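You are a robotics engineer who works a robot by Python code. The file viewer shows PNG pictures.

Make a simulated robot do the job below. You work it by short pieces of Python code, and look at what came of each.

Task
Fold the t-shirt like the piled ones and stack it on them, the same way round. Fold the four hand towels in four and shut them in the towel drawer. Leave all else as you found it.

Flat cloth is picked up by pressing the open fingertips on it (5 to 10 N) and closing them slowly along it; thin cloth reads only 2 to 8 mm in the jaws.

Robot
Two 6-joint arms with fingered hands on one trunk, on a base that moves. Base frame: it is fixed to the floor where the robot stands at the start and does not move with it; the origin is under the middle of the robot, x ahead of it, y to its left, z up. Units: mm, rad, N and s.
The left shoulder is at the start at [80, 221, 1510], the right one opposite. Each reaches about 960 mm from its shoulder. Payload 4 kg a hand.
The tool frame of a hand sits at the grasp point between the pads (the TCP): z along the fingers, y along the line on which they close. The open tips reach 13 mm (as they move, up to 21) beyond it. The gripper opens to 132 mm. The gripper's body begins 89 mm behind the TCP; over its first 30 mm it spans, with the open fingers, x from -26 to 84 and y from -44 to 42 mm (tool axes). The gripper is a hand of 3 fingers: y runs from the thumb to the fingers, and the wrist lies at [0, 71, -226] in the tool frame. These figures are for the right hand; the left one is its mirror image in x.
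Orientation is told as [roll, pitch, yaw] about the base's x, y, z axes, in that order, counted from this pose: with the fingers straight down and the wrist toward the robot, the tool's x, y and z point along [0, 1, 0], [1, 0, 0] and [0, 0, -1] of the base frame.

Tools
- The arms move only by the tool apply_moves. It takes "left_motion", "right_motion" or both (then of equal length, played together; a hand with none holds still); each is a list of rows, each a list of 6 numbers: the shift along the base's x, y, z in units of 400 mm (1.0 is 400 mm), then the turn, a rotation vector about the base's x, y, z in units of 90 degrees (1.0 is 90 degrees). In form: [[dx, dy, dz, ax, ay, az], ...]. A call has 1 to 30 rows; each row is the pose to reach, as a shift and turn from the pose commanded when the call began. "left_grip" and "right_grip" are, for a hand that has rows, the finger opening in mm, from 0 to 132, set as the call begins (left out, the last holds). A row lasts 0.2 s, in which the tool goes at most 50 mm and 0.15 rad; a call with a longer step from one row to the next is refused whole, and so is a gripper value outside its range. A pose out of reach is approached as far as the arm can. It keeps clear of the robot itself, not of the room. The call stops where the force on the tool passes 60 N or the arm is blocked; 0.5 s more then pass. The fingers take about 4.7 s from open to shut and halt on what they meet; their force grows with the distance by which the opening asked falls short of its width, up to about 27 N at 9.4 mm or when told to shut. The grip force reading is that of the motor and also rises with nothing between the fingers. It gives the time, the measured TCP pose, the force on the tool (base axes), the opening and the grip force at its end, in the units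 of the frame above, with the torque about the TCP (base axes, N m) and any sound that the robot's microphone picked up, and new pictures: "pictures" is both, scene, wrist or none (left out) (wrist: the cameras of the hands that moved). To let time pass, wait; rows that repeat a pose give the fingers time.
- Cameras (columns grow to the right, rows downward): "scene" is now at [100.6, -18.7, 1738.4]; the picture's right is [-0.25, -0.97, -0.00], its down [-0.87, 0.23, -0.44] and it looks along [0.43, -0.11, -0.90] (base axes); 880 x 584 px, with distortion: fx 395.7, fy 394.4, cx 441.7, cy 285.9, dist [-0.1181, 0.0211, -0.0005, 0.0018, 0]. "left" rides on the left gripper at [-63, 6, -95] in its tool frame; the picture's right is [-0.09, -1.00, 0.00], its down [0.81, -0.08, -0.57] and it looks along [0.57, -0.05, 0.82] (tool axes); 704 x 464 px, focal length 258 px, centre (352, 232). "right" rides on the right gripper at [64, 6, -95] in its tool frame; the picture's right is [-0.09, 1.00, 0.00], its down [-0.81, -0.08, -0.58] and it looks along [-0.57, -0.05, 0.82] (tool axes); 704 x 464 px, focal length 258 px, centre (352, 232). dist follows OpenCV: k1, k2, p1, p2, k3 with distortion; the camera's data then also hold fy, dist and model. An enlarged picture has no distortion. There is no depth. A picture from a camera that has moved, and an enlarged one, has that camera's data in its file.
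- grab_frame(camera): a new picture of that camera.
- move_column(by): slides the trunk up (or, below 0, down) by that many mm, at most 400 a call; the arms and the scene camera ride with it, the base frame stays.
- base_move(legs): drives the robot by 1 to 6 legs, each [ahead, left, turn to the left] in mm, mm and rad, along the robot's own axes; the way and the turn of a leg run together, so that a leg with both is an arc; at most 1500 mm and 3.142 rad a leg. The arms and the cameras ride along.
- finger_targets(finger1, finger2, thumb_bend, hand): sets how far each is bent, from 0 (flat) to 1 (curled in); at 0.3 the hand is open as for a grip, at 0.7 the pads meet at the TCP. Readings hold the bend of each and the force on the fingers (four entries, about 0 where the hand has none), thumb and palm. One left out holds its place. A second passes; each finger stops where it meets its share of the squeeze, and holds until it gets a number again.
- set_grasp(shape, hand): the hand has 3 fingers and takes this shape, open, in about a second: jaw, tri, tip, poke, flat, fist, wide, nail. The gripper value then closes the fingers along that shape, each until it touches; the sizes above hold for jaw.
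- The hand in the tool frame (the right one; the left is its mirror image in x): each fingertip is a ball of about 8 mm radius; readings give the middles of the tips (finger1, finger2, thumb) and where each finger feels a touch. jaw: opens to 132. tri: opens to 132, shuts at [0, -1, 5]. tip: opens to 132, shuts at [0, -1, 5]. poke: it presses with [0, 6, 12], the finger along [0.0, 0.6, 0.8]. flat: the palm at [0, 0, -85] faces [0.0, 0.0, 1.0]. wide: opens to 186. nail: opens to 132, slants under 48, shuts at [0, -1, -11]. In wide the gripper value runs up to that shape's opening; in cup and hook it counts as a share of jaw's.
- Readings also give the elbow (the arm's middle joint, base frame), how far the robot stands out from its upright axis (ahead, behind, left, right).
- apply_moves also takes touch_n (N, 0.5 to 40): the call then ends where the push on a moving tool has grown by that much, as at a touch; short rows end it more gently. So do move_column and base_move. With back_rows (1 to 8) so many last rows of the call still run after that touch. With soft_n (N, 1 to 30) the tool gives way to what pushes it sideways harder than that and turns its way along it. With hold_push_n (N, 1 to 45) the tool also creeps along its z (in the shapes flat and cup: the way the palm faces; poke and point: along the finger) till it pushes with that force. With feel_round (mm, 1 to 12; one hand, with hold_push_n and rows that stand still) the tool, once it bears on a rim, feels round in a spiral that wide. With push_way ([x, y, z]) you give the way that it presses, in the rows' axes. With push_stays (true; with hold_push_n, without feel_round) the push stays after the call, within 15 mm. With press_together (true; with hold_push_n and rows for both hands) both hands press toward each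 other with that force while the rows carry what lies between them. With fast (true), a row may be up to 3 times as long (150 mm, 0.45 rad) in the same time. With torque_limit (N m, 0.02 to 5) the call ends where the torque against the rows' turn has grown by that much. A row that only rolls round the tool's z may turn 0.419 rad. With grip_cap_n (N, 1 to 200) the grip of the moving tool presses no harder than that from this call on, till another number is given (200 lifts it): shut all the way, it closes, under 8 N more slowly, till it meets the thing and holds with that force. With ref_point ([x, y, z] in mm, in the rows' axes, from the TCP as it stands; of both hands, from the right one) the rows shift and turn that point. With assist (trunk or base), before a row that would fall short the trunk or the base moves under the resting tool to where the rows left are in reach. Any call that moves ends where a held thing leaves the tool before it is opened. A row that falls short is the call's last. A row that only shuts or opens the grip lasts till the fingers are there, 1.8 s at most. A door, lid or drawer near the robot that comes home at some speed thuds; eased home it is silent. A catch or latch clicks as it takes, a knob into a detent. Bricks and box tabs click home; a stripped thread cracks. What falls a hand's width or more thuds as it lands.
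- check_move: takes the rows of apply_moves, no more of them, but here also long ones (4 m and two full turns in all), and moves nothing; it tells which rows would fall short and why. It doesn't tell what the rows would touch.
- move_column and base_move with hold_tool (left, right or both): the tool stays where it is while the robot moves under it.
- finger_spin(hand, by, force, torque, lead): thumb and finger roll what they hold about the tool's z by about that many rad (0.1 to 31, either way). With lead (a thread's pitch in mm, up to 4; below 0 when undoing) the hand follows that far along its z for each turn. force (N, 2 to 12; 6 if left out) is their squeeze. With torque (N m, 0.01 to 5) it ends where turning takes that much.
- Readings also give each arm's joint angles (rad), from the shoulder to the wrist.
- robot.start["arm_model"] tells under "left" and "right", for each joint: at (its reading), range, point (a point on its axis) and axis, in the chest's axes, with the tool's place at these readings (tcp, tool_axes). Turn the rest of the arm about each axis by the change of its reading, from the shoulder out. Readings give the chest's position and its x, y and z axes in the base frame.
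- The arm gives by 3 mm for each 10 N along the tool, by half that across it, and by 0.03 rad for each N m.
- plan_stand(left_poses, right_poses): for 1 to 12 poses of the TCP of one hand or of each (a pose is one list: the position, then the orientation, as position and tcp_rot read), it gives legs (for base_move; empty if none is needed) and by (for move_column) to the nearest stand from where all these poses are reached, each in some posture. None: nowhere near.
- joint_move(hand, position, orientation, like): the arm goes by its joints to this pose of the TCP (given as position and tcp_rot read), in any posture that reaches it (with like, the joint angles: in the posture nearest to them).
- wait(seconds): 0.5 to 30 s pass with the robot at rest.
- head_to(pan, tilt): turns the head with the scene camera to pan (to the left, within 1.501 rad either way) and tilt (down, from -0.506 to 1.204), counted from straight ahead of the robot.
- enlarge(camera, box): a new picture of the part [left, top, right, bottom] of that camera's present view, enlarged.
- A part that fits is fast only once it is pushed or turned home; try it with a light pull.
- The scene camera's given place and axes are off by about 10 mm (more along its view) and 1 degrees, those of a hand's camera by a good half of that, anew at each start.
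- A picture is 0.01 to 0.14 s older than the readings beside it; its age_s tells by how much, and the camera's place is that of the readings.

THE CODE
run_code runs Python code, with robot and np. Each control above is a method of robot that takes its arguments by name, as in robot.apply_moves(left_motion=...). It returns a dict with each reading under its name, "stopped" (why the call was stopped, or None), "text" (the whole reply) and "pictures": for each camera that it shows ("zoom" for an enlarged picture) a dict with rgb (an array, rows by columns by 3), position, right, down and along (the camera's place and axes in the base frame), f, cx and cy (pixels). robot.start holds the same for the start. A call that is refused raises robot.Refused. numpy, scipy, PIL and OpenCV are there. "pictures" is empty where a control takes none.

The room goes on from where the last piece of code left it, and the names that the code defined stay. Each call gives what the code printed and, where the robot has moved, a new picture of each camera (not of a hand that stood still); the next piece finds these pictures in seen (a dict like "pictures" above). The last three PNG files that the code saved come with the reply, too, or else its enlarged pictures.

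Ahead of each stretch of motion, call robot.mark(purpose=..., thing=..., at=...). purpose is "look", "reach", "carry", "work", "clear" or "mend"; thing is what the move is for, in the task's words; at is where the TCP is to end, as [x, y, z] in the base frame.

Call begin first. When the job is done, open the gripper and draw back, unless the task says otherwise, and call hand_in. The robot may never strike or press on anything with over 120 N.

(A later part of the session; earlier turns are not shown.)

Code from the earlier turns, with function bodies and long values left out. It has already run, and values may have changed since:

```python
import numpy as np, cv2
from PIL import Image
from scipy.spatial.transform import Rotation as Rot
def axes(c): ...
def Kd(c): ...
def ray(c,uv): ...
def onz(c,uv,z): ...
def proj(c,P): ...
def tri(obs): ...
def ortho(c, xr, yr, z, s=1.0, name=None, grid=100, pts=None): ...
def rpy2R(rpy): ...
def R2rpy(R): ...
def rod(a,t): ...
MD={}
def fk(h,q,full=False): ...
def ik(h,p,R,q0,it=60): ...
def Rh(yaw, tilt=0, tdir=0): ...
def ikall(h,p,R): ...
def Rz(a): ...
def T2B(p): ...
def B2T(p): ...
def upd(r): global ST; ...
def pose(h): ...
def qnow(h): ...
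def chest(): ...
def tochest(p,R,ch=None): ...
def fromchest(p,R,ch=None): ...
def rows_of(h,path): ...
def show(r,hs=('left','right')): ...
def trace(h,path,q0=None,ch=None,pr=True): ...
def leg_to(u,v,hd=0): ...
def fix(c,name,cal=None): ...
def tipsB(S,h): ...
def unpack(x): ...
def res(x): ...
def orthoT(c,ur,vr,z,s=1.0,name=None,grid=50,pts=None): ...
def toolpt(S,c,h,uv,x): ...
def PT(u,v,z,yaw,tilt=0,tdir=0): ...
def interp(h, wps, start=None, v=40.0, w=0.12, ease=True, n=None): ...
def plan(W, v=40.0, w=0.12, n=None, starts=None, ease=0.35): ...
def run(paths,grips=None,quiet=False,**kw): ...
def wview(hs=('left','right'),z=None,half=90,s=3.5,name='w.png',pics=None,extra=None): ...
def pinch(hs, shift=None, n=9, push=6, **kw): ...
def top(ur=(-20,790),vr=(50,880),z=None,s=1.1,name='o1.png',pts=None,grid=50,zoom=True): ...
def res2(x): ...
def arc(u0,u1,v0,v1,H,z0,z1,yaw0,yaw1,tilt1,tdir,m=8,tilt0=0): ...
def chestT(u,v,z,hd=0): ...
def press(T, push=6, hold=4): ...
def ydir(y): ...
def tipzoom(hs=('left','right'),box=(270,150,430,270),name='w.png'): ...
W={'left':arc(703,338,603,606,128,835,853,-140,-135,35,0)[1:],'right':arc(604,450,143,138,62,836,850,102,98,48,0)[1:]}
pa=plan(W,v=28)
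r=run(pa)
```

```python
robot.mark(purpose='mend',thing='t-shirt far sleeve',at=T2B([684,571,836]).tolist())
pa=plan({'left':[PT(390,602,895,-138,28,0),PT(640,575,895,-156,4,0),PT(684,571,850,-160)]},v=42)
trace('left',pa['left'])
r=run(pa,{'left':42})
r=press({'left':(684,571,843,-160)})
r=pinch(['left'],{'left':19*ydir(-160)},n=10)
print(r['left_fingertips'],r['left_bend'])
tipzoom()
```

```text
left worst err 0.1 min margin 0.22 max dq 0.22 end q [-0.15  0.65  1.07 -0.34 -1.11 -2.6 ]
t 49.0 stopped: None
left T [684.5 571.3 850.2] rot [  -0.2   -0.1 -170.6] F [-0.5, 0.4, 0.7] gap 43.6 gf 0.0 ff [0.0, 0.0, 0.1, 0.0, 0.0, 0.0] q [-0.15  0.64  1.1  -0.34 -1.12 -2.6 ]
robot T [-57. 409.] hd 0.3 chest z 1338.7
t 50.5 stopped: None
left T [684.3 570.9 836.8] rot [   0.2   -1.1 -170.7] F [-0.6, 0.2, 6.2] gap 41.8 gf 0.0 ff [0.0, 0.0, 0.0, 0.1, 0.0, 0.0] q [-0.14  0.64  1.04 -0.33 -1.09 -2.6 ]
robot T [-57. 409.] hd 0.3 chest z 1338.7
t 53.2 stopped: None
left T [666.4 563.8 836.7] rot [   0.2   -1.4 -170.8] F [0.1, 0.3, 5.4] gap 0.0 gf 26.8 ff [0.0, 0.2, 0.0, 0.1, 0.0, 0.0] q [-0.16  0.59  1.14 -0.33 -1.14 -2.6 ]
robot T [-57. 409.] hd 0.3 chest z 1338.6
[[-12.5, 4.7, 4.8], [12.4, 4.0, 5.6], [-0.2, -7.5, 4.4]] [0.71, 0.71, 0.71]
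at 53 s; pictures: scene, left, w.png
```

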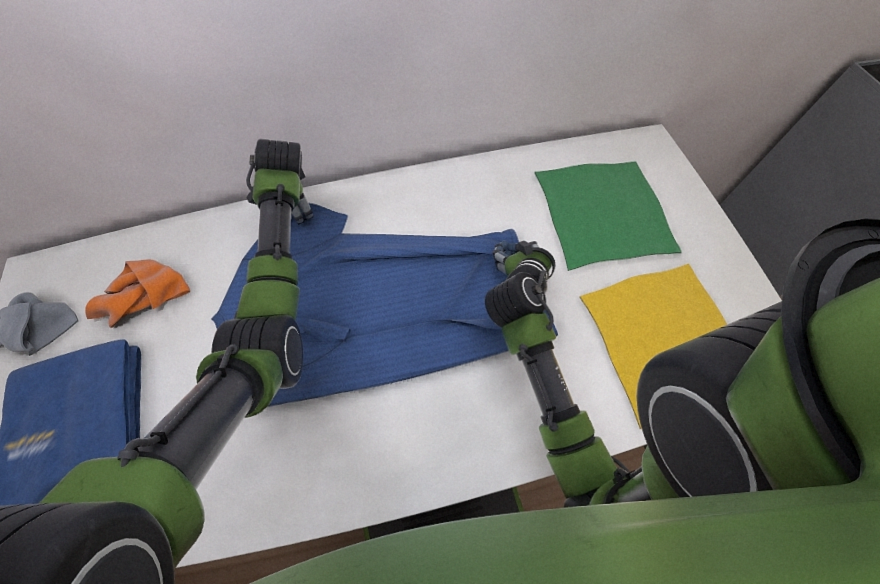

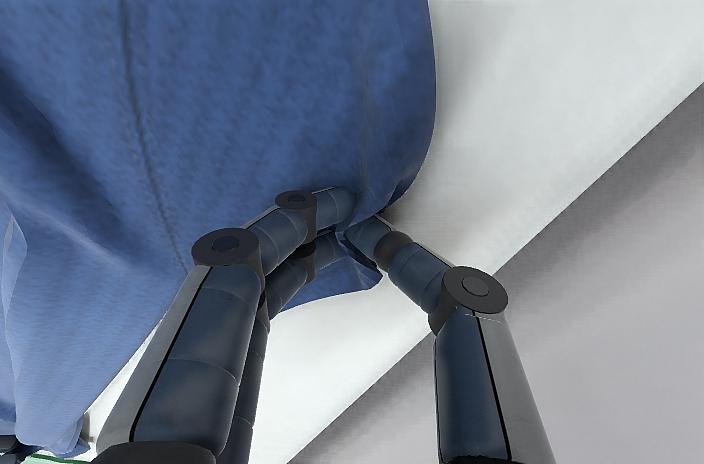

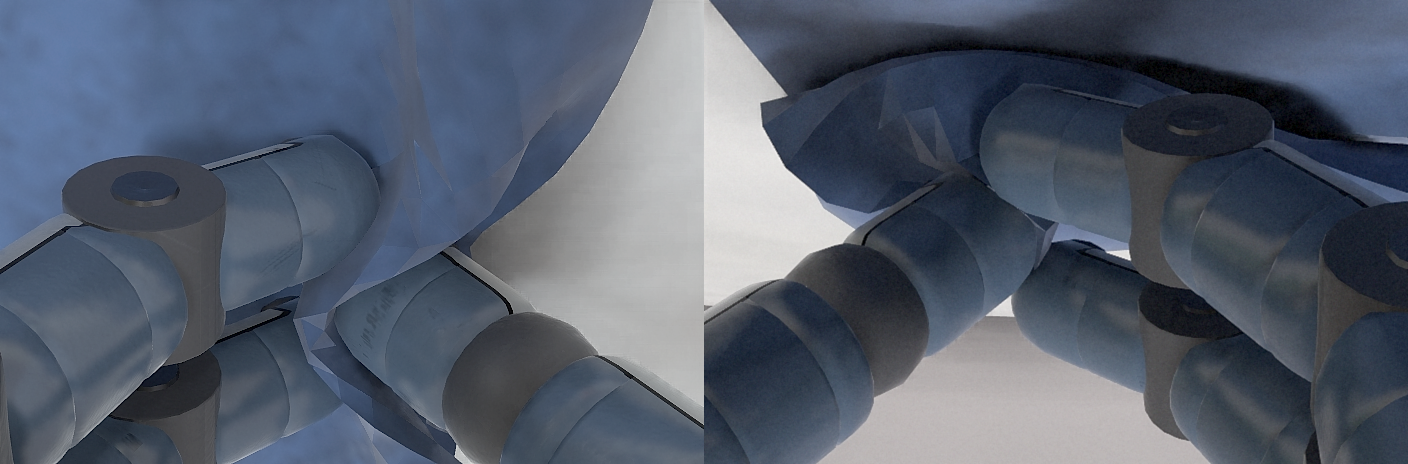

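```python
robot.mark(purpose='work',thing='fold the t-shirt far side',at=T2B([356,600,855]).tolist())
W={'left':[PT(640,588,895,-160,4,0),PT(570,602,960,-156,10,0),PT(509,604,988,-152,15,0),PT(440,603,945,-148,22,0),PT(356,600,858,-145,32,0)],
   'right':[PT(470,137,872,102,42,0),PT(500,135,896,101,36,0),PT(510,134,905,100,34,0),PT(482,135,882,99,42,0),PT(450,136,851,98,48,0)]}
pa=plan(W,v=28)
for h in pa: trace(h,pa[h])
r=run(pa)
c=top(ur=(150,700))
```

```text
left worst err 0.0 min margin 0.2 max dq 0.12 end q [-0.41 -0.56  2.29 -0.96 -0.96 -1.75]
right worst err 0.2 min margin 0.44 max dq 0.08 end q [-0.06 -0.36  2.1  -0.9  -1.05 -1.13]
t 57.8 stopped: None
left T [354.5 600.2 855.9] rot [  19.7   25.6 -151.1] F [0.6, 0.6, -0.4] gap 0.0 gf 26.6 ff [0.1, 0.1, 0.0, 0.0, 0.0, 0.0] q [-0.42 -0.57  2.29 -0.97 -0.96 -1.74]
right T [449.5 136.4 850.8] rot [-47.9   6.   84.6] F [-0.1, 0.6, 0.1] gap 0.0 gf 27.6 ff [0.0, 0.0, 0.0, 0.0, 0.0, 0.0] q [-0.07 -0.36  2.1  -0.91 -1.05 -1.12]
robot T [-57. 409.] hd 0.3 chest z 1338.7
at 58 s; pictures: scene, left, o1.png
```

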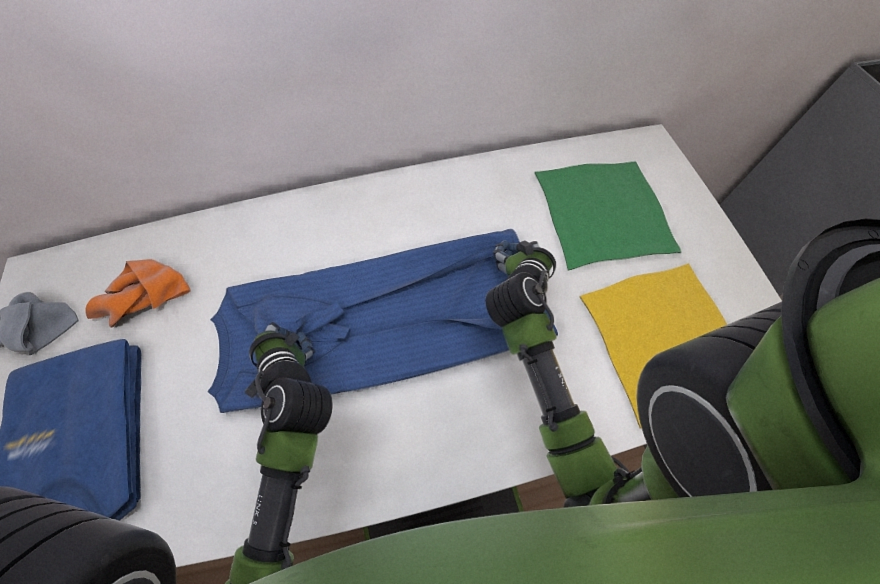

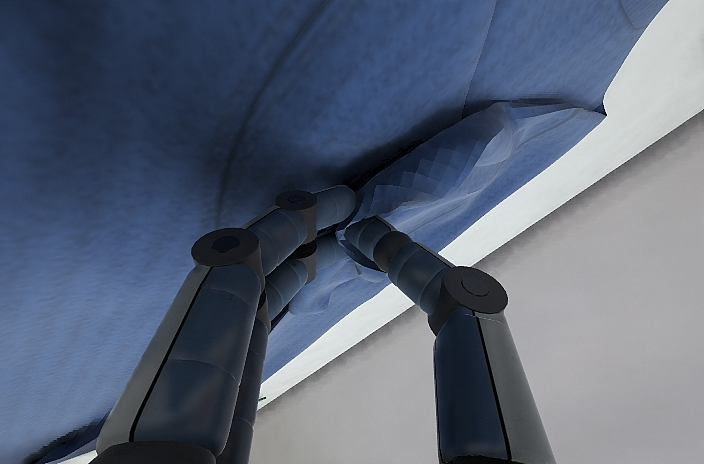

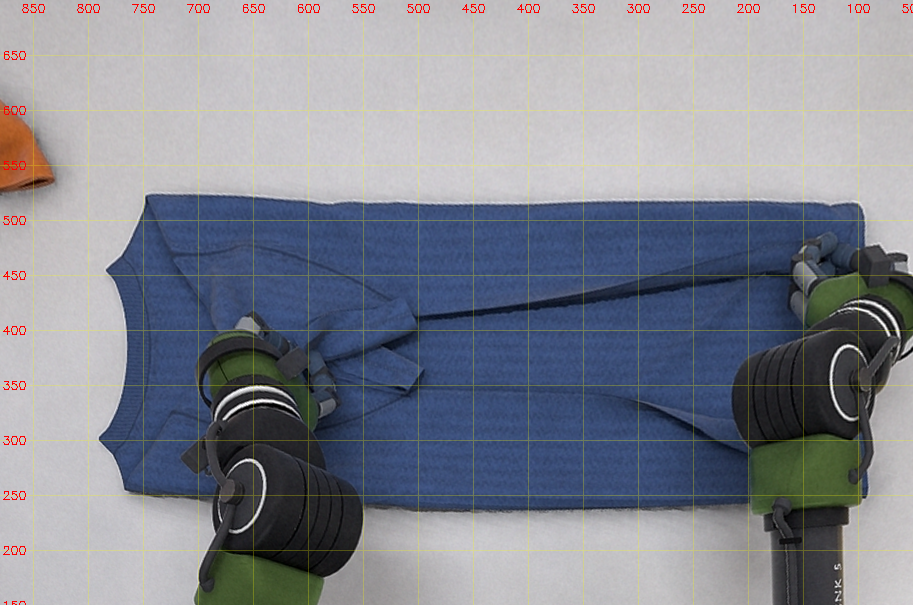

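```python
robot.mark(purpose='clear',thing='t-shirt far side',at=T2B([300,590,930]).tolist())
pa={h:[pose(h)]*4 for h in('left','right')}
r=run(pa,{'left':30,'right':30},quiet=True)
pa=plan({'left':[PT(335,600,878,-145,30,0),PT(290,560,935,-135,5,0)],'right':[PT(425,134,872,98,46,0),PT(440,60,935,125,8,0)]},v=35)
for h in pa: trace(h,pa[h])
r=run(pa,{'left':44,'right':44})
c=top(ur=(150,600),vr=(40,830),s=1.6)
```

```text
left worst err 0.0 min margin 0.01 max dq 0.12 end q [-0.56 -0.25  2.51 -0.76 -1.88 -2.17]
right worst err 0.0 min margin 0.26 max dq 0.19 end q [ 0.21  0.06  2.2  -0.43 -1.57 -2.5 ]
t 62.4 stopped: None
left T [290.  560.3 935. ] rot [   3.5    3.8 -145.5] F [-0.4, 0.6, -0.4] gap 43.8 gf 0.2 ff [0.0, 0.0, 0.1, 0.0, 0.0, 0.0] q [-0.56 -0.26  2.52 -0.77 -1.88 -2.17]
right T [440.3  59.5 935. ] rot [ -6.8   4.5 114.2] F [0.0, 0.0, 0.1] gap 43.8 gf 0.1 ff [0.0, 0.1, 0.0, 0.1, 0.0, 0.1] q [ 0.22  0.05  2.21 -0.43 -1.58 -2.5 ]
robot T [-57. 409.] hd 0.3 chest z 1338.7
at 62 s; pictures: scene, right, left, o1.png
```

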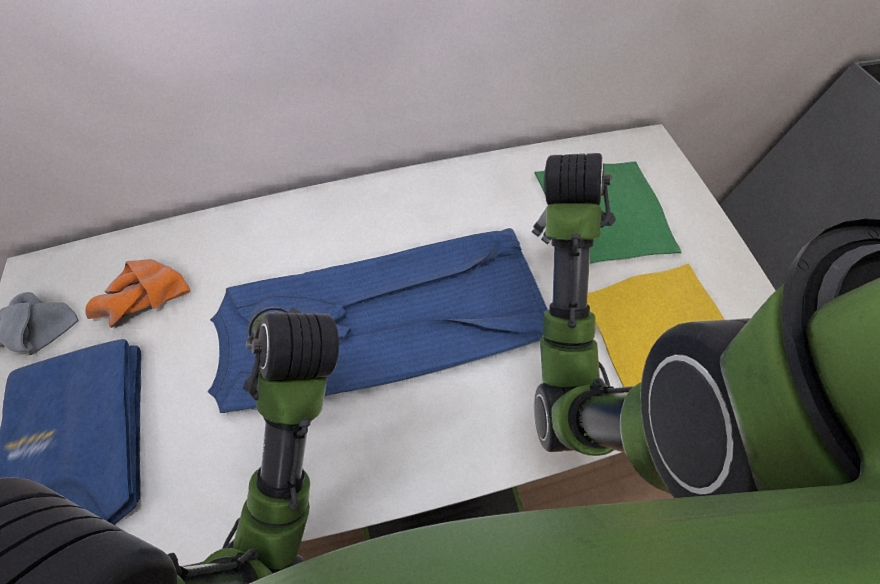

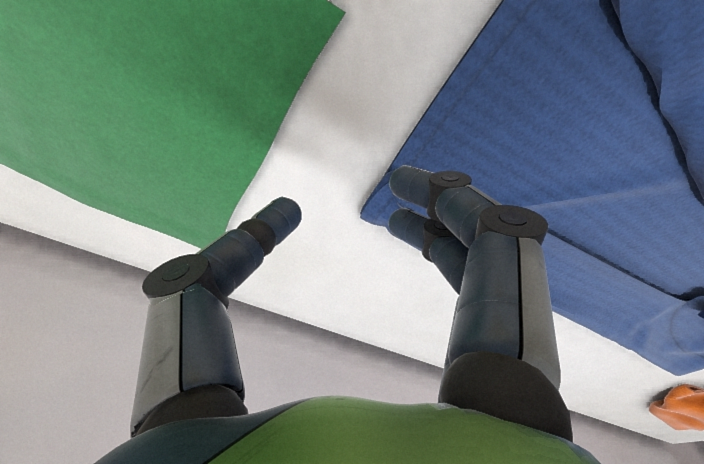

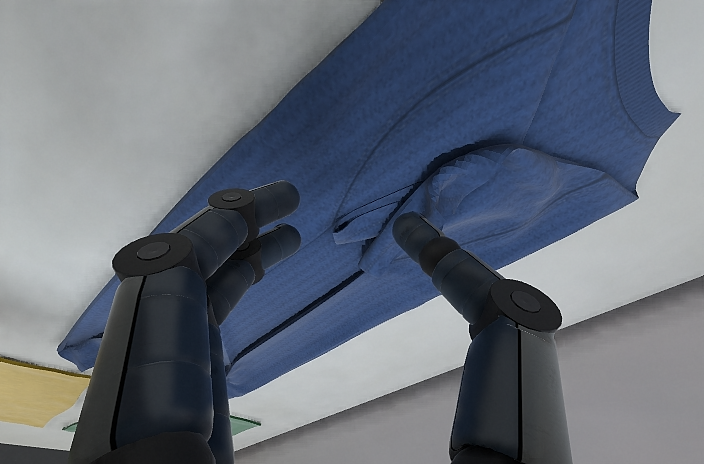

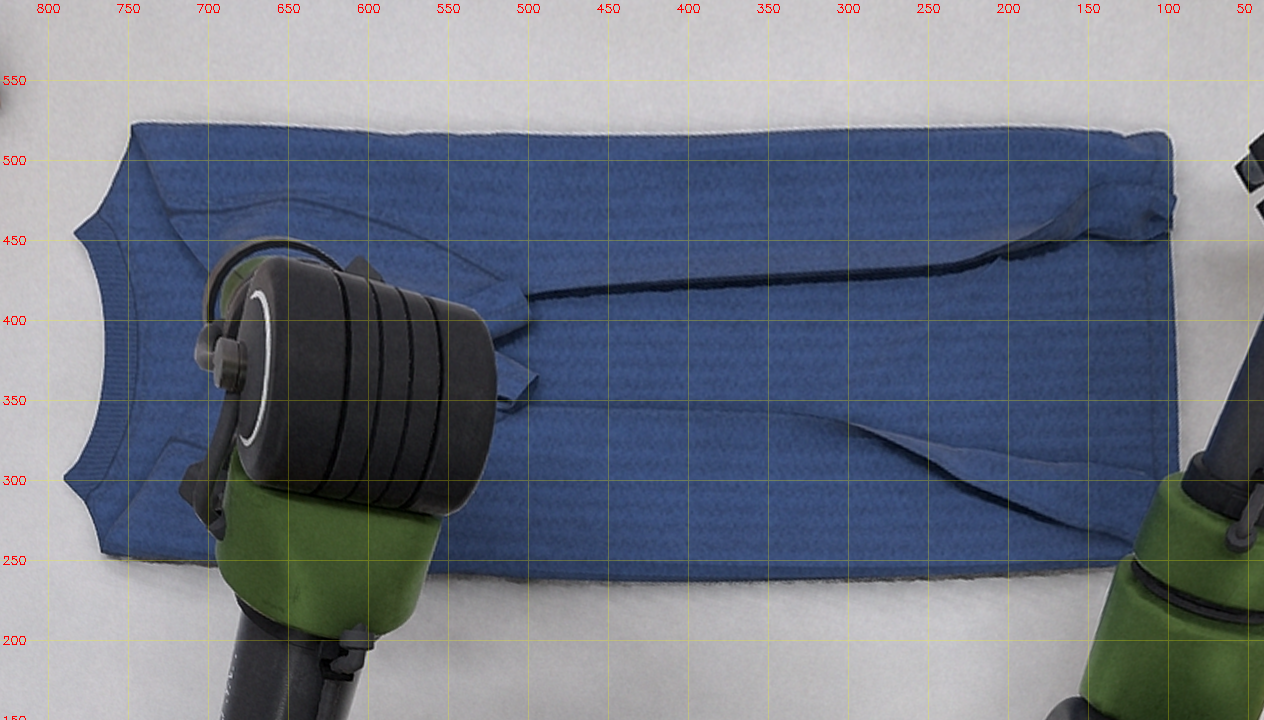

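```python
r=robot.enlarge(camera='left',box=[320,100,680,320]);im=r['pictures']['zoom']['rgb'];Image.fromarray(np.clip(255*(im/255.)**0.7,0,255).astype(np.uint8)).save('z1.png')
r=robot.enlarge(camera='scene',box=[440,215,570,360]);im=r['pictures']['zoom']['rgb'];Image.fromarray(np.clip(255*(im/255.)**0.7,0,255).astype(np.uint8)).save('z2.png')
```

```text
at 62 s; pictures: z1.png, z2.png
```

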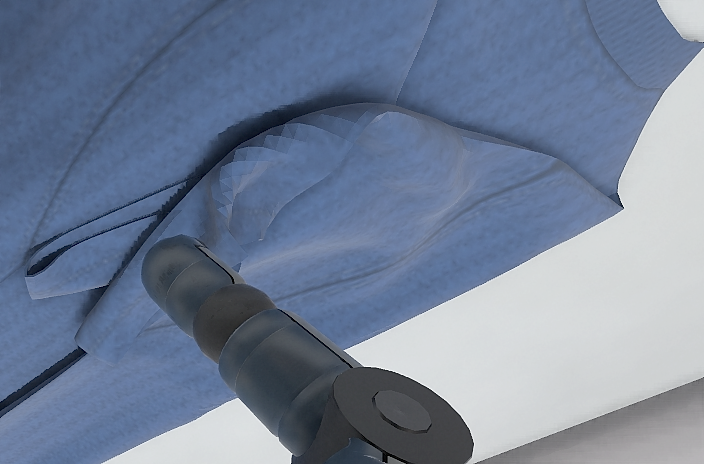

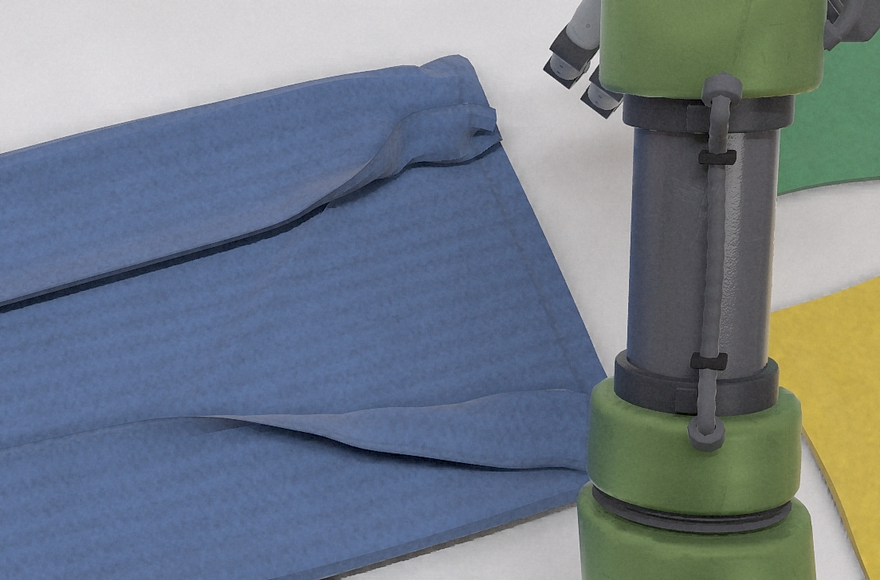

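```python
def segd(a,b,c,d):
    u=b-a;v=d-c;w=a-c;A=u@u+1e-9;B=u@v;C=v@v+1e-9;D=u@w;E=v@w;den=A*C-B*B
    s=np.clip((B*E-C*D)/den,0,1) if den>1e-6 else 0
    t=np.clip((B*s+E)/C,0,1);s=np.clip((B*t-D)/A,0,1);t=np.clip((B*s+E)/C,0,1)
    return np.linalg.norm(w+s*u-t*v)
def caps(h,q):
    p,R,pts,axs=fk(h,q,True);sx=1 if h=='right' else -1
    hb=p+R@[0,0,-135];cam=p+R@[62*sx,6,-104]
    return [(pts[1],pts[2],52),(pts[2],pts[3],55),(pts[3],pts[4],40),(pts[4],pts[5],52),(pts[5],hb,44),(hb,p+R@[0,0,-50],48),(p+R@[0,0,-45],p+R@[0,0,-10],26),(hb,cam,24)]
TRUNK=[(np.array([-40,-70,50.]),np.array([-40,-70,-330.]),130),(np.array([-40,70,50.]),np.array([-40,70,-330.]),130)]
def clear2(ql,qr):
    A=caps('left',ql);B=caps('right',qr)
    d=min(segd(a,b,c,e)-r1-r2 for a,b,r1 in A for c,e,r2 in B)
    t=min(segd(a,b,c,e)-r1-r2 for a,b,r1 in A[1:]+B[1:] for c,e,r2 in TRUNK)
    return d,t
def marg(h,q):
    rg=MD[h]['rng'];m=np.minimum(q-rg[:,0],rg[:,1]-q);m[2]=min(q[2]-0.35,rg[2,1]-q[2]);return min(m.min(),abs(q[4])-0.2)
def lowest(h,q,ch):
    return min(min((ch[1]@a+ch[0])[2],(ch[1]@b+ch[0])[2])-r for a,b,r in caps(h,q)[:4])
def evalseq(seq,q0=None):
    # seq: list of (chest, {hand:(p,R)})
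    q={h:(qnow(h) if q0 is None else q0[h]) for h in MD};out=[]
    for ch,P_ in seq:
        e=0;m=9;lo=1e4
        for h in P_:
            q[h],ee=ik(h,*tochest(*P_[h],ch),q[h],80);e=max(e,ee);m=min(m,marg(h,q[h]));lo=min(lo,lowest(h,q[h],ch))
        out.append((e,m,*clear2(q['left'],q['right']),lo))
    return np.array(out),q
import itertools,time
t0=time.time();resu=[]
for hd,rv,ride,cz,yl,yr in itertools.product((0,20,35),(50,130,210),(180,),(1340,1420),(-135,-110),(135,160)):
    ru=-90-hd*0.8
    c1=chestT(ru,rv,cz,hd);c2=chestT(ru,rv+ride,cz,hd)
    vv=[115,240,425-ride/2,425+ride/2,620,735];zz=[840,960,1070,1070,965,865]
    seq=[(c1 if i<3 else c2,{'left':PT(265,v,z,yl),'right':PT(500,v,z,yr)}) for i,(v,z) in enumerate(zip(vv,zz))]
    o_,q=evalseq(seq);resu.append(((hd,rv,ride,cz,yl,yr),o_[:,0].max(),*o_[:,1:].min(0)))
resu.sort(key=lambda x:-min(x[2]*200,x[3],x[4]+20)+x[1])
for x in resu[:14]:print(x[0],np.round(x[1:],2))
print(time.time()-t0)
```

```text
(35, 130, 180, 1340, -135, 160) [ 18.62   0.   -53.55 -17.26 913.46]
(35, 210, 180, 1420, -135, 160) [  0.15   0.07 -76.28 -19.96 959.92]
(35, 210, 180, 1420, -135, 135) [ 10.07   0.   -81.72 -19.96 959.92]
(35, 210, 180, 1420, -110, 160) [ 40.78   0.   -66.53  -7.41 959.95]
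(35, 210, 180, 1420, -110, 135) [ 40.78   0.   -68.64  -7.41 959.95]
(20, 130, 180, 1340, -135, 160) [ 63.88   0.   -46.29  -6.37 909.69]
(35, 130, 180, 1340, -135, 135) [ 43.41   0.   -67.28 -17.26 918.13]
(35, 210, 180, 1340, -135, 160) [ 29.62   0.   -83.54 -19.52 910.62]
(35, 130, 180, 1420, -135, 160) [ 45.21   0.08 -76.85 -18.85 959.92]
(20, 210, 180, 1420, -135, 160) [ 33.32   0.   -90.94 -12.68 959.93]
(35, 130, 180, 1340, -110, 160) [ 62.36   0.   -62.15  -6.93 913.46]
(35, 210, 180, 1340, -135, 135) [ 47.35   0.   -79.47 -19.52 913.34]
(35, 50, 180, 1340, -135, 160) [ 82.66  -0.22 -28.69  -5.95 920.65]
(35, 50, 180, 1340, -110, 160) [ 82.66  -0.22 -37.9   -0.61 920.65]
7.514337539672852
at 62 s; pictures: none, as the robot has not moved
```

```python
def seedq(h,yaw): 
    s=np.sign(yaw);a=abs(yaw)
    return np.array([0,0.2,1.6,s*0.5,-1.4,s*np.radians(a)*0.95])
t0=time.time();resu=[]
for hd,rv,ride,cz,yl,yr in itertools.product((0,20),(130,210,290),(160,),(1340,1420),(100,125,150),(-110,-140,170)):
    ru=-90-hd*0.8
    c1=chestT(ru,rv,cz,hd);c2=chestT(ru,rv+ride,cz,hd)
    vv=[115,240,425-ride/2,425+ride/2,620,735];zz=[840,960,1070,1070,965,865]
    seq=[(c1 if i<3 else c2,{'left':PT(265,v,z,yl),'right':PT(500,v,z,yr)}) for i,(v,z) in enumerate(zip(vv,zz))]
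    o_,q=evalseq(seq,{'left':seedq('left',yl),'right':seedq('right',yr)});resu.append(((hd,rv,ride,cz,yl,yr),o_[:,0].max(),*o_[:,1:].min(0)))
resu.sort(key=lambda x:-min(x[2]*200,x[3],x[4]+30)+x[1])
for x in resu[:14]:print(x[0],np.round(x[1:],2))
print(time.time()-t0)
```

```text
(20, 130, 160, 1340, 100, -140) [116.54   0.     2.55  13.7  915.53]
(20, 130, 160, 1340, 125, -140) [116.54   0.     2.65   7.92 912.3 ]
(20, 130, 160, 1340, 150, -140) [116.54   0.     2.32   3.7  911.83]
(0, 130, 160, 1420, 100, -140) [124.73  -0.01  39.58  -5.1  959.92]
(0, 130, 160, 1420, 125, -140) [124.73  -0.01  38.11  -7.73 959.92]
(0, 130, 160, 1420, 150, -140) [124.73  -0.01  24.83 -36.05 964.29]
(20, 130, 160, 1420, 100, -140) [131.37   0.    23.37  11.7  959.92]
(20, 130, 160, 1420, 125, -140) [131.37   0.    23.38   7.75 959.92]
(20, 130, 160, 1420, 150, -140) [131.37   0.    14.56   4.7  961.41]
(0, 210, 160, 1340, 125, -140) [142.53   0.   -17.82   4.09 908.26]
(0, 210, 160, 1340, 100, -140) [142.53   0.   -17.84  12.   908.99]
(0, 210, 160, 1340, 150, -140) [142.53   0.   -23.13 -25.51 908.29]
(0, 130, 160, 1340, 125, -140) [110.71  -0.32  15.96   4.94 908.72]
(0, 130, 160, 1340, 150, -140) [110.71  -0.32  13.93   4.36 908.22]
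16.454835414886475
at 62 s; pictures: none, as the robot has not moved
```

```python
def detail(seq,q0):
    q=dict(q0)
    for ch,P_ in seq:
        s=''
        for h in P_:
            q[h],ee=ik(h,*tochest(*P_[h],ch),q[h],80);s+=f' {h[0]} e{ee:.0f} {np.round(q[h],2)}'
        print(s,np.round(clear2(q['left'],q['right'])))
    return q
for hd,rv,ride,cz,yl,yr in[(0,130,160,1420,125,-140),(0,130,160,1500,125,-140),(0,210,160,1500,125,-140)]:
    ru=-90-hd*0.8
    c1=chestT(ru,rv,cz,hd);c2=chestT(ru,rv+ride,cz,hd)
    vv=[115,240,425-ride/2,425+ride/2,620,735];zz=[840,960,1070,1070,965,865]
    seq=[(c1 if i<3 else c2,{'left':PT(265,v,z,yl),'right':PT(500,v,z,yr)}) for i,(v,z) in enumerate(zip(vv,zz))]
    print(hd,rv,ride,cz,yl,yr);detail(seq,{'left':seedq('left',yl),'right':seedq('right',yr)})
```

```text
0 130 160 1420 125 -140
 l e0 [-0.65 -0.23  1.96  0.23 -1.08  2.79] r e125 [-0.33  0.32  1.36  0.27 -1.03 -3.  ] [38. 13.]
 l e0 [-0.22 -0.3   2.38  0.45 -1.53  2.52] r e62 [-0.55  0.48  1.44  0.1  -1.23 -3.  ] [53. -7.]
 l e14 [ 0.21 -0.08  2.57  0.73 -2.01  2.47] r e29 [-0.7   0.74  1.31 -0.   -1.36 -3.  ] [63. 19.]
 l e14 [ 0.21 -0.08  2.57  0.73 -2.01  2.47] r e29 [-0.7   0.74  1.31 -0.   -1.36 -3.  ] [63. 19.]
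 l e0 [ 0.61 -0.16  2.28  0.78 -1.98  1.95] r e0 [-0.83  1.08  0.34 -0.13 -0.73 -2.94] [106.  -8.]
 l e0 [ 0.87 -0.03  1.85  0.72 -1.92  1.53] r e120 [-0.93  0.96  0.43 -0.12 -0.7  -2.89] [83. 38.]
0 130 160 1500 125 -140
 l e0 [-0.65 -0.21  1.72  0.27 -0.85  2.72] r e146 [-0.33  0.36  1.07  0.33 -0.79 -3.  ] [63. 15.]
 l e0 [-0.22 -0.36  2.19  0.46 -1.3   2.4 ] r e67 [-0.55  0.45  1.25  0.11 -1.01 -3.  ] [66. -8.]
 l e0 [ 0.21 -0.26  2.44  0.66 -1.82  2.26] r e29 [-0.7   0.68  1.19 -0.   -1.17 -3.  ] [ 74. -27.]
 l e0 [ 0.21 -0.26  2.44  0.66 -1.82  2.26] r e29 [-0.7   0.68  1.19 -0.   -1.17 -3.  ] [ 74. -27.]
 l e0 [ 0.61 -0.23  2.1   0.72 -1.8   1.76] r e31 [-0.83  0.94  0.43 -0.11 -0.68 -2.96] [100. -32.]
 l e0 [ 0.87 -0.03  1.62  0.68 -1.75  1.38] r e154 [-0.93  0.87  0.43 -0.09 -0.61 -2.91] [77. 37.]
0 210 160 1500 125 -140
 l e0 [-0.83 -0.07  1.58  0.12 -0.82  2.96] r e187 [-0.16  0.33  1.13  0.44 -0.89 -3.  ] [33. 11.]
 l e0 [-0.51 -0.28  2.12  0.3  -1.21  2.68] r e99 [-0.42  0.36  1.41  0.2  -1.09 -3.  ] [44. 10.]
 l e0 [-0.12 -0.27  2.45  0.5  -1.67  2.49] r e53 [-0.59  0.54  1.43  0.07 -1.28 -3.  ] [ 56. -11.]
 l e0 [-0.12 -0.27  2.45  0.5  -1.67  2.49] r e53 [-0.59  0.54  1.43  0.07 -1.28 -3.  ] [ 56. -11.]
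 l e0 [ 0.35 -0.33  2.18  0.67 -1.62  1.95] r e16 [-0.75  0.77  0.72 -0.04 -0.79 -3.  ] [ 97. -53.]
 l e0 [ 0.7  -0.18  1.77  0.69 -1.64  1.51] r e102 [-0.87  1.03  0.03 -0.13 -0.36 -2.91] [ 85. -18.]
at 62 s; pictures: none, as the robot has not moved
```

```python
def seedq(h,yaw):
    s=np.sign(yaw)*(1 if h=='left' else -1)
    return np.array([0,0.2,1.6,s*0.5,-1.4,s*np.radians(abs(yaw))*0.95])
t0=time.time();resu=[]
for hd,ru0,rv,ride,cz in itertools.product((0,15),(-90,-140),(150,220),(160,240),(1380,1450)):
  for yl,yr in((110,-140),(135,-160),(110,-115)):
    ru=ru0-hd*0.8
    c1=chestT(ru,rv,cz,hd);c2=chestT(ru,rv+ride,cz,hd)
    vv=[115,230,425-ride/2,425+ride/2,640,735];hh=min(240,320-ride/2);zz=[840,950,830+hh,830+hh,950,865]
    tl=[0,8,15,15,15,15]
    seq=[(c1 if i<3 else c2,{'left':PT(265,v,z,yl+t,t,20),'right':PT(500,v,z,yr+t,t,45)}) for i,(v,z,t) in enumerate(zip(vv,zz,tl))]
    o_,q=evalseq(seq,{'left':seedq('left',yl),'right':seedq('right',yr)});resu.append(((hd,ru,rv,ride,cz,yl,yr),o_[:,0].max(),*o_[:,1:].min(0)))
resu.sort(key=lambda x:-min(x[2]*200,x[3],x[4]+40)+x[1])
for x in resu[:14]:print(x[0],np.round(x[1:],2))
print(time.time()-t0)
```

```text
(15, -102.0, 150, 240, 1450, 110, -140) [  0.14   0.12  32.73 -23.54 959.92]
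(15, -102.0, 150, 240, 1450, 110, -115) [  0.15   0.16  37.11 -23.54 959.92]
(15, -152.0, 150, 240, 1380, 110, -115) [  0.13   0.18  15.03  14.89 947.77]
(15, -152.0, 150, 240, 1380, 110, -140) [  0.15   0.18  11.03  14.89 947.77]
(15, -102.0, 150, 240, 1380, 110, -115) [  0.13   0.04  14.27 -18.16 945.2 ]
(15, -102.0, 150, 240, 1380, 110, -140) [  0.12   0.04  11.42 -18.16 945.2 ]
(15, -152.0, 220, 240, 1450, 110, -115) [  0.19   0.31   7.92  -3.54 959.96]
(15, -152.0, 220, 240, 1450, 110, -140) [  0.19   0.28   3.87  -3.54 959.96]
(15, -102.0, 220, 160, 1450, 110, -115) [  0.15   0.09   3.64 -20.84 959.92]
(15, -102.0, 220, 240, 1450, 110, -115) [  0.16   0.21   3.64 -26.24 959.92]
(15, -152.0, 150, 240, 1450, 110, -140) [ 10.57   0.06  31.48   1.25 959.92]
(15, -102.0, 220, 160, 1450, 110, -140) [  0.15   0.11   1.84 -20.84 959.92]
(15, -102.0, 220, 240, 1450, 110, -140) [  0.16   0.21   1.84 -26.24 959.92]
(15, -152.0, 220, 160, 1380, 110, -115) [  0.18   0.15 -13.14  16.15 947.82]
6.858991384506226
at 62 s; pictures: none, as the robot has not moved
```

```python
t0=time.time();resu=[]
for hd,ru0,rv,ride,cz in itertools.product((0,15,30),(-100,-150),(70,150),(240,320),(1380,1450)):
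  for yl,yr in((105,170),(130,170),(105,185),(130,185)):
    ru=ru0-hd*0.8
    c1=chestT(ru,rv,cz,hd);c2=chestT(ru,rv+ride,cz,hd)
    vv=[115,200,435-ride/2,435+ride/2,680,760];hh=min(240,330-ride/2);zz=[840,925,830+hh,830+hh,930,865]
    tl=[0,5,10,10,10,10]
    seq=[(c1 if i<3 else c2,{'left':PT(265,v,z,yl+t,t,20),'right':PT(500,v,z,yr+t,t,45)}) for i,(v,z,t) in enumerate(zip(vv,zz,tl))]
    o_,q=evalseq(seq,{'left':seedq('left',yl),'right':seedq('right',160)});resu.append(((hd,ru,rv,ride,cz,yl,yr),o_[:,0].max(),*o_[:,1:].min(0)))
resu.sort(key=lambda x:-min(x[2]*200,x[3],x[4]+40)+x[1])
for x in resu[:14]:print(x[0],np.round(x[1:],2))
print(time.time()-t0)
```

```text
(30, -124.0, 70, 320, 1450, 105, 185) [  0.14   0.32  22.27  17.56 959.92]
(30, -124.0, 70, 320, 1450, 130, 185) [  0.14   0.32  21.92   9.83 959.92]
(15, -112.0, 70, 320, 1380, 130, 185) [  0.11   0.12  15.5   -5.73 943.44]
(15, -112.0, 70, 320, 1380, 105, 185) [  0.11   0.15  15.5   13.1  943.94]
(30, -124.0, 70, 320, 1450, 130, 170) [  0.13   0.2   12.83   9.83 959.92]
(30, -124.0, 70, 320, 1450, 105, 170) [  0.13   0.2   12.8   17.56 959.92]
(15, -112.0, 150, 320, 1450, 105, 185) [  0.14   0.19   7.6   -7.48 959.92]
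(30, -124.0, 70, 320, 1380, 130, 185) [  0.12   0.26   6.16  10.35 947.74]
(30, -124.0, 70, 320, 1380, 105, 185) [  0.12   0.19   6.14  18.45 949.74]
(15, -112.0, 150, 320, 1450, 130, 185) [  0.14   0.19   6.13 -20.84 959.92]
(30, -174.0, 70, 320, 1380, 130, 185) [  0.11   0.22   3.22  24.78 955.48]
(30, -174.0, 70, 320, 1380, 105, 185) [  0.11   0.22   3.21  38.8  958.04]
(15, -112.0, 150, 320, 1450, 105, 170) [  0.14   0.31  -1.73  -7.48 959.92]
(15, -112.0, 150, 320, 1450, 130, 170) [  0.14   0.19  -2.79 -20.84 959.92]
7.244231224060059
at 62 s; pictures: none, as the robot has not moved
```

```python
def jplan(Q1,Q0=None,ch=None,v=42.,w=0.135,via=None,nmax=None):
    Q0=Q0 or {h:qnow(h) for h in Q1};ch=ch or chest()
    def qs(h,s):
        q=Q0[h]+np.outer(s,Q1[h]-Q0[h])
        if via and h in via: q=q+np.outer(np.sin(np.pi*s),via[h])
        return q
    s=np.linspace(0,1,81);cost=np.zeros(80)
    for h in Q1:
        F=[fk(h,q) for q in qs(h,s)]
        c=[max(np.linalg.norm(F[i+1][0]-F[i][0])/v,Rot.from_matrix(F[i+1][1]@F[i][1].T).magnitude()/w) for i in range(80)]
        cost=np.maximum(cost,c)
    t=np.r_[0,np.cumsum(cost+1e-6)];n=int(np.ceil(t[-1]))+2
    st=np.r_[0.4,0.8,np.ones(max(0,n-4)),0.8,0.4][:n] if n>=4 else np.ones(n);tt=np.cumsum(st)/st.sum()*t[-1]
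    ss=np.interp(tt,t,s)
    Q={h:qs(h,ss) for h in Q1}
    return {h:[fromchest(*fk(h,q),ch) for q in Q[h]] for h in Q1},Q
def report(pa,Q,ch=None):
    ch=ch or chest();n=len(next(iter(pa.values())))
    for i in list(range(0,n,max(1,n//8)))+[n-1]:
        ql=Q['left'][i] if 'left' in Q else qnow('left');qr=Q['right'][i] if 'right' in Q else qnow('right')
        print(i,[B2T(pa[h][i][0]).round().tolist() for h in pa],np.round(clear2(ql,qr)),round(min(lowest('left',ql,ch),lowest('right',qr,ch))))
c1=chestT(-135,70,1450,30)
Q1={}
for h,P_,y in(('left',PT(268,112,900,125),125),('right',PT(496,112,900,180),160)):
    Q1[h],e=ik(h,*tochest(*P_,c1),seedq(h,y),100);print(h,e,Q1[h])
cc=chest();chn=(cc[0]+[0,0,1450-cc[0][2]],cc[1])
pa,Q=jplan(Q1,ch=chn,w=0.2);print(len(pa['left']));report(pa,Q,chn)
```

```text
left 0.020600391319126433 [-0.835  0.127  1.676  0.423 -1.244  2.473]
right 0.1381939996170127 [ 0.056  0.134  1.666 -0.319 -1.178 -2.646]
25
0 [[297.0, 548.0, 1044.0], [440.0, 61.0, 1046.0]] [260.   8.] 1023
3 [[353.0, 461.0, 1036.0], [455.0, 68.0, 1027.0]] [246.  10.] 1020
6 [[401.0, 392.0, 1045.0], [469.0, 77.0, 1007.0]] [205.  11.] 1019
9 [[438.0, 354.0, 1050.0], [481.0, 86.0, 988.0]] [147.  12.] 1018
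12 [[458.0, 338.0, 1035.0], [492.0, 95.0, 968.0]] [106.  12.] 1019
15 [[455.0, 329.0, 998.0], [501.0, 105.0, 949.0]] [80. 12.] 1020
18 [[424.0, 312.0, 951.0], [508.0, 116.0, 931.0]] [64. 13.] 1021
21 [[369.0, 279.0, 913.0], [515.0, 126.0, 912.0]] [27. 14.] 1018
24 [[320.0, 246.0, 900.0], [518.0, 133.0, 899.0]] [ 2. 14.] 1016
24 [[320.0, 246.0, 900.0], [518.0, 133.0, 899.0]] [ 2. 14.] 1016
at 62 s; pictures: none, as the robot has not moved
```

```python
c1=chestT(-135,40,1450,30)
for h,P_,y in(('left',PT(268,108,905,125),125),('right',PT(496,108,905,180),160)):
    Q1[h],e=ik(h,*tochest(*P_,c1),seedq(h,y),100)
print(clear2(Q1['left'],Q1['right']))
robot.mark(purpose='reach',thing='t-shirt hem corners',at=T2B([496,112,850]).tolist())
r=upd(robot.move_column(by=111))
pa,Q=jplan(Q1,w=0.2)
ck=robot.check_move(left_motion=rows_of('left',pa['left']),right_motion=rows_of('right',pa['right']));print(ck['text'][:400])
if ck['text'].startswith('every row'):
    r=run(pa,{'left':42,'right':46},fast=True)
    r=upd(robot.base_move(legs=[leg_to(-135,40,30)]));show(r)
```

```text
(np.float64(8.362136403733842), np.float64(17.377448607634847))
left hand would fall short: row 19, 20, 21, 22, 23, 24, 25 (row 19: joint 5 at its end (1 is at the shoulder); short by 15.0 mm and 4.73 rad; another posture of the arm reaches the last pose; with assist the robot looks for a place from which the rows are in reach)
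left fingertips at the last pose, as now bent (base frame): [[986.0, 231.0, 900.0], [963.0, 233.0, 900.0], [969.0, 171.0, 901.0]]
righ
at 64 s; pictures: scene, right, left
```

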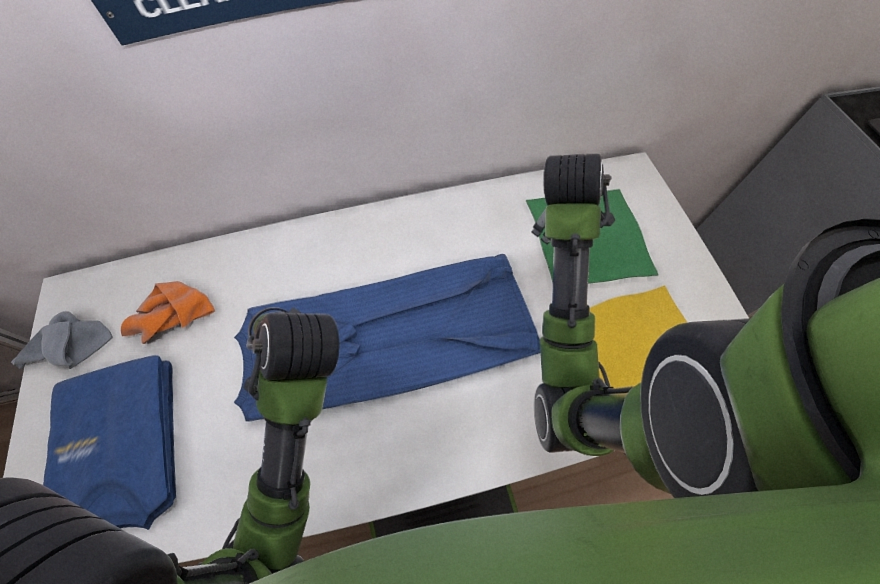

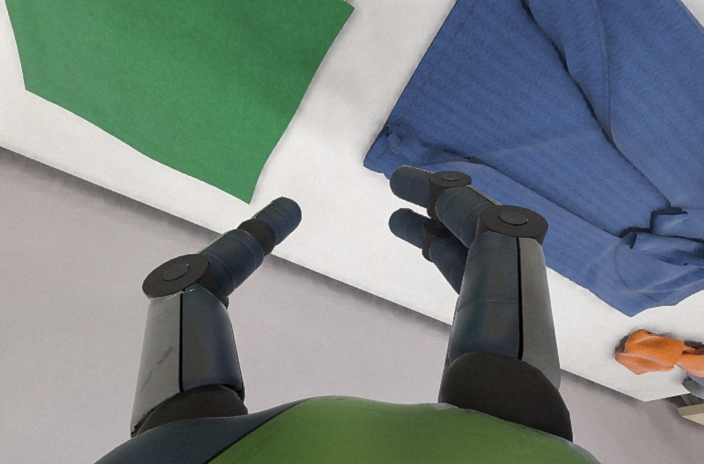

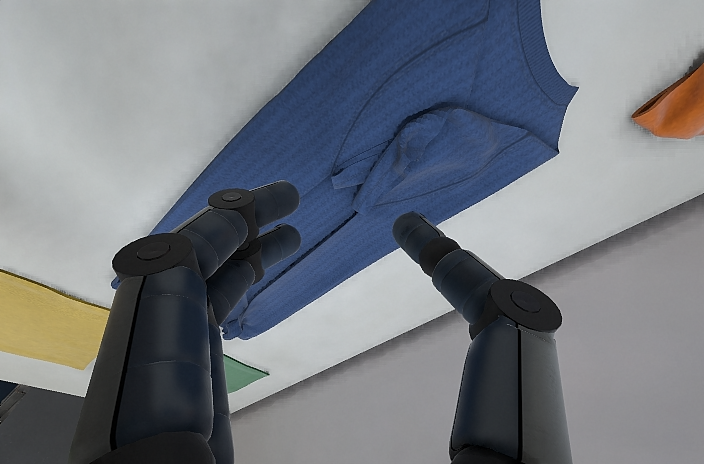

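```python
def rows_of(h,path):
    p0,R_=pose(h);out=[];prev=np.zeros(3)
    for p,R in path:
        rv=Rot.from_matrix(R@R_.T).as_rotvec();n=np.linalg.norm(rv)
        if n>1e-6:
            alt=rv*(n-2*np.pi)/n
            if np.linalg.norm(alt-prev)<np.linalg.norm(rv-prev): rv=alt
        prev=rv;out.append([float(x) for x in np.r_[(p-p0)/400,rv/(np.pi/2)]])
    return out
def chk(pa,n=500):
    t=robot.check_move(**{h+'_motion':rows_of(h,p[:30]) for h,p in pa.items()})['text']
    ok=t.startswith('every row')
    if not ok: print(t[:n])
    return ok
if chk(pa):
    r=run(pa,{'left':42,'right':46},fast=True)
    if r['stopped'] is None:
        r=upd(robot.base_move(legs=[leg_to(-135,40,30)]));show(r)
```

```text
t 70.4 stopped: None
left T [332.  267.8 905.6] rot [ 0.3  0.  84.7] F [0.1, 0.5, 0.0] gap 42.2 gf 0.0 ff [0.1, 0.0, 0.0, 0.1, 0.1, 0.1] q [-0.78  0.1   1.73  0.45 -1.29  2.43]
right T [531.4 155.5 905.4] rot [ -0.1  -0.2 139.7] F [0.4, -0.1, 0.6] gap 45.0 gf 0.1 ff [0.0, 0.0, 0.0, 0.1, 0.1, 0.0] q [ 0.    0.16  1.66 -0.35 -1.21 -2.6 ]
robot T [-57. 409.] hd 0.3 chest z 1450.0
t 72.9 stopped: None
left T [274.5 107.2 904.8] rot [  0.3   0.  114.3] F [-0.5, 0.1, -0.7] gap 42.2 gf 0.0 ff [0.0, 0.0, 0.0, 0.1, 0.1, 0.1] q [-0.78  0.1   1.73  0.45 -1.29  2.43]
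right T [503.7 107.3 905.5] rot [  0.   -0.2 169.3] F [0.3, -0.3, -0.2] gap 45.0 gf 0.1 ff [0.0, 0.1, 0.0, 0.0, 0.1, 0.0] q [ 0.    0.16  1.66 -0.35 -1.21 -2.6 ]
robot T [-131.   39.] hd 30.3 chest z 1450.0
at 73 s; pictures: scene, right, left
```

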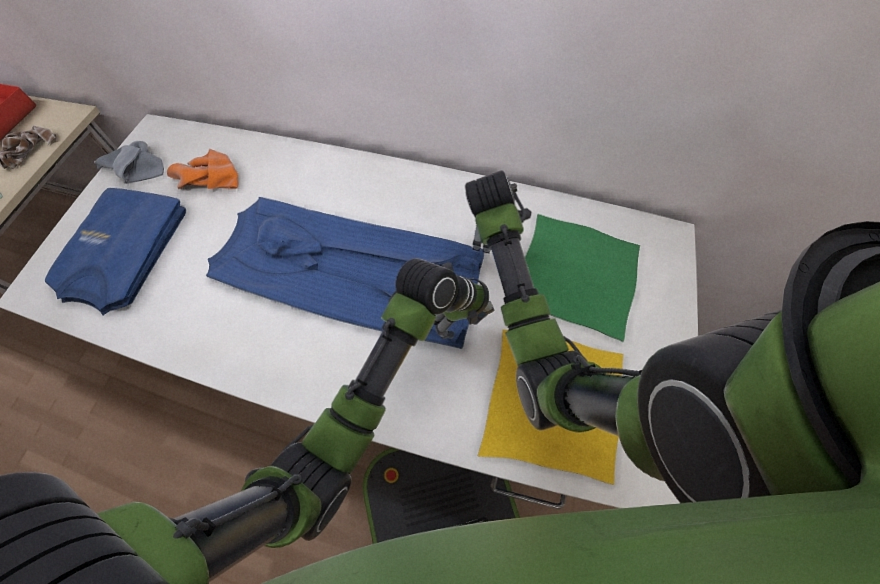

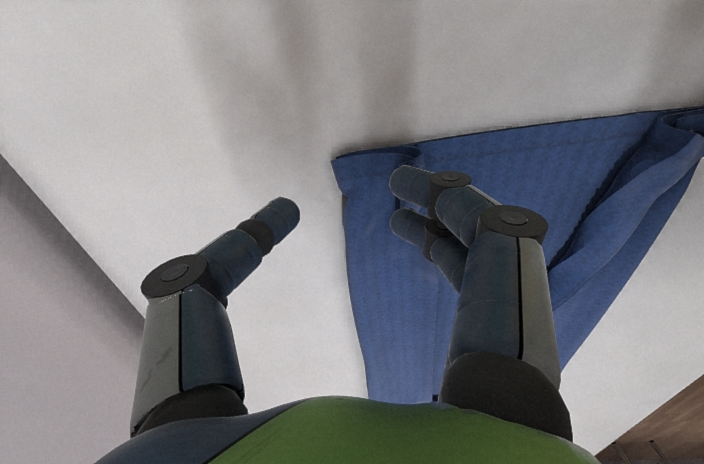

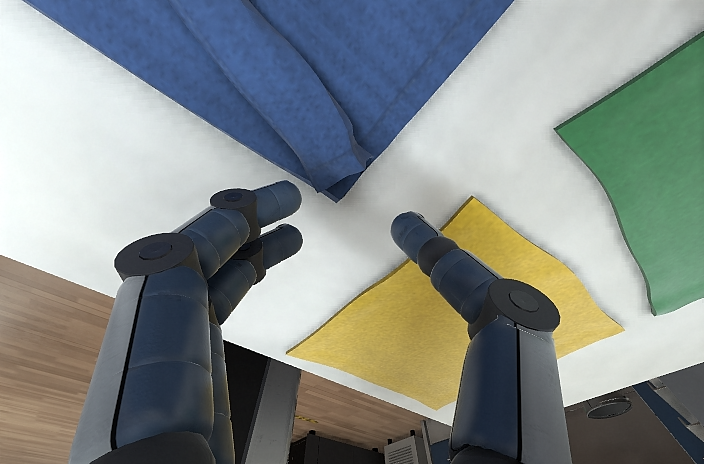

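```python
wview(z=826,half=80,s=4)
c=top(ur=(150,600),vr=(40,830),s=1.6,z=824)
```

```text
left tips [[267.8, 138.2, 899.4], [247.9, 123.3, 899.7], [292.3, 82.8, 900.5]]
right tips [[473.6, 95.6, 900.6], [473.6, 119.3, 900.6], [535.8, 107.7, 901.1]]
at 73 s; pictures: w.png, o1.png
```

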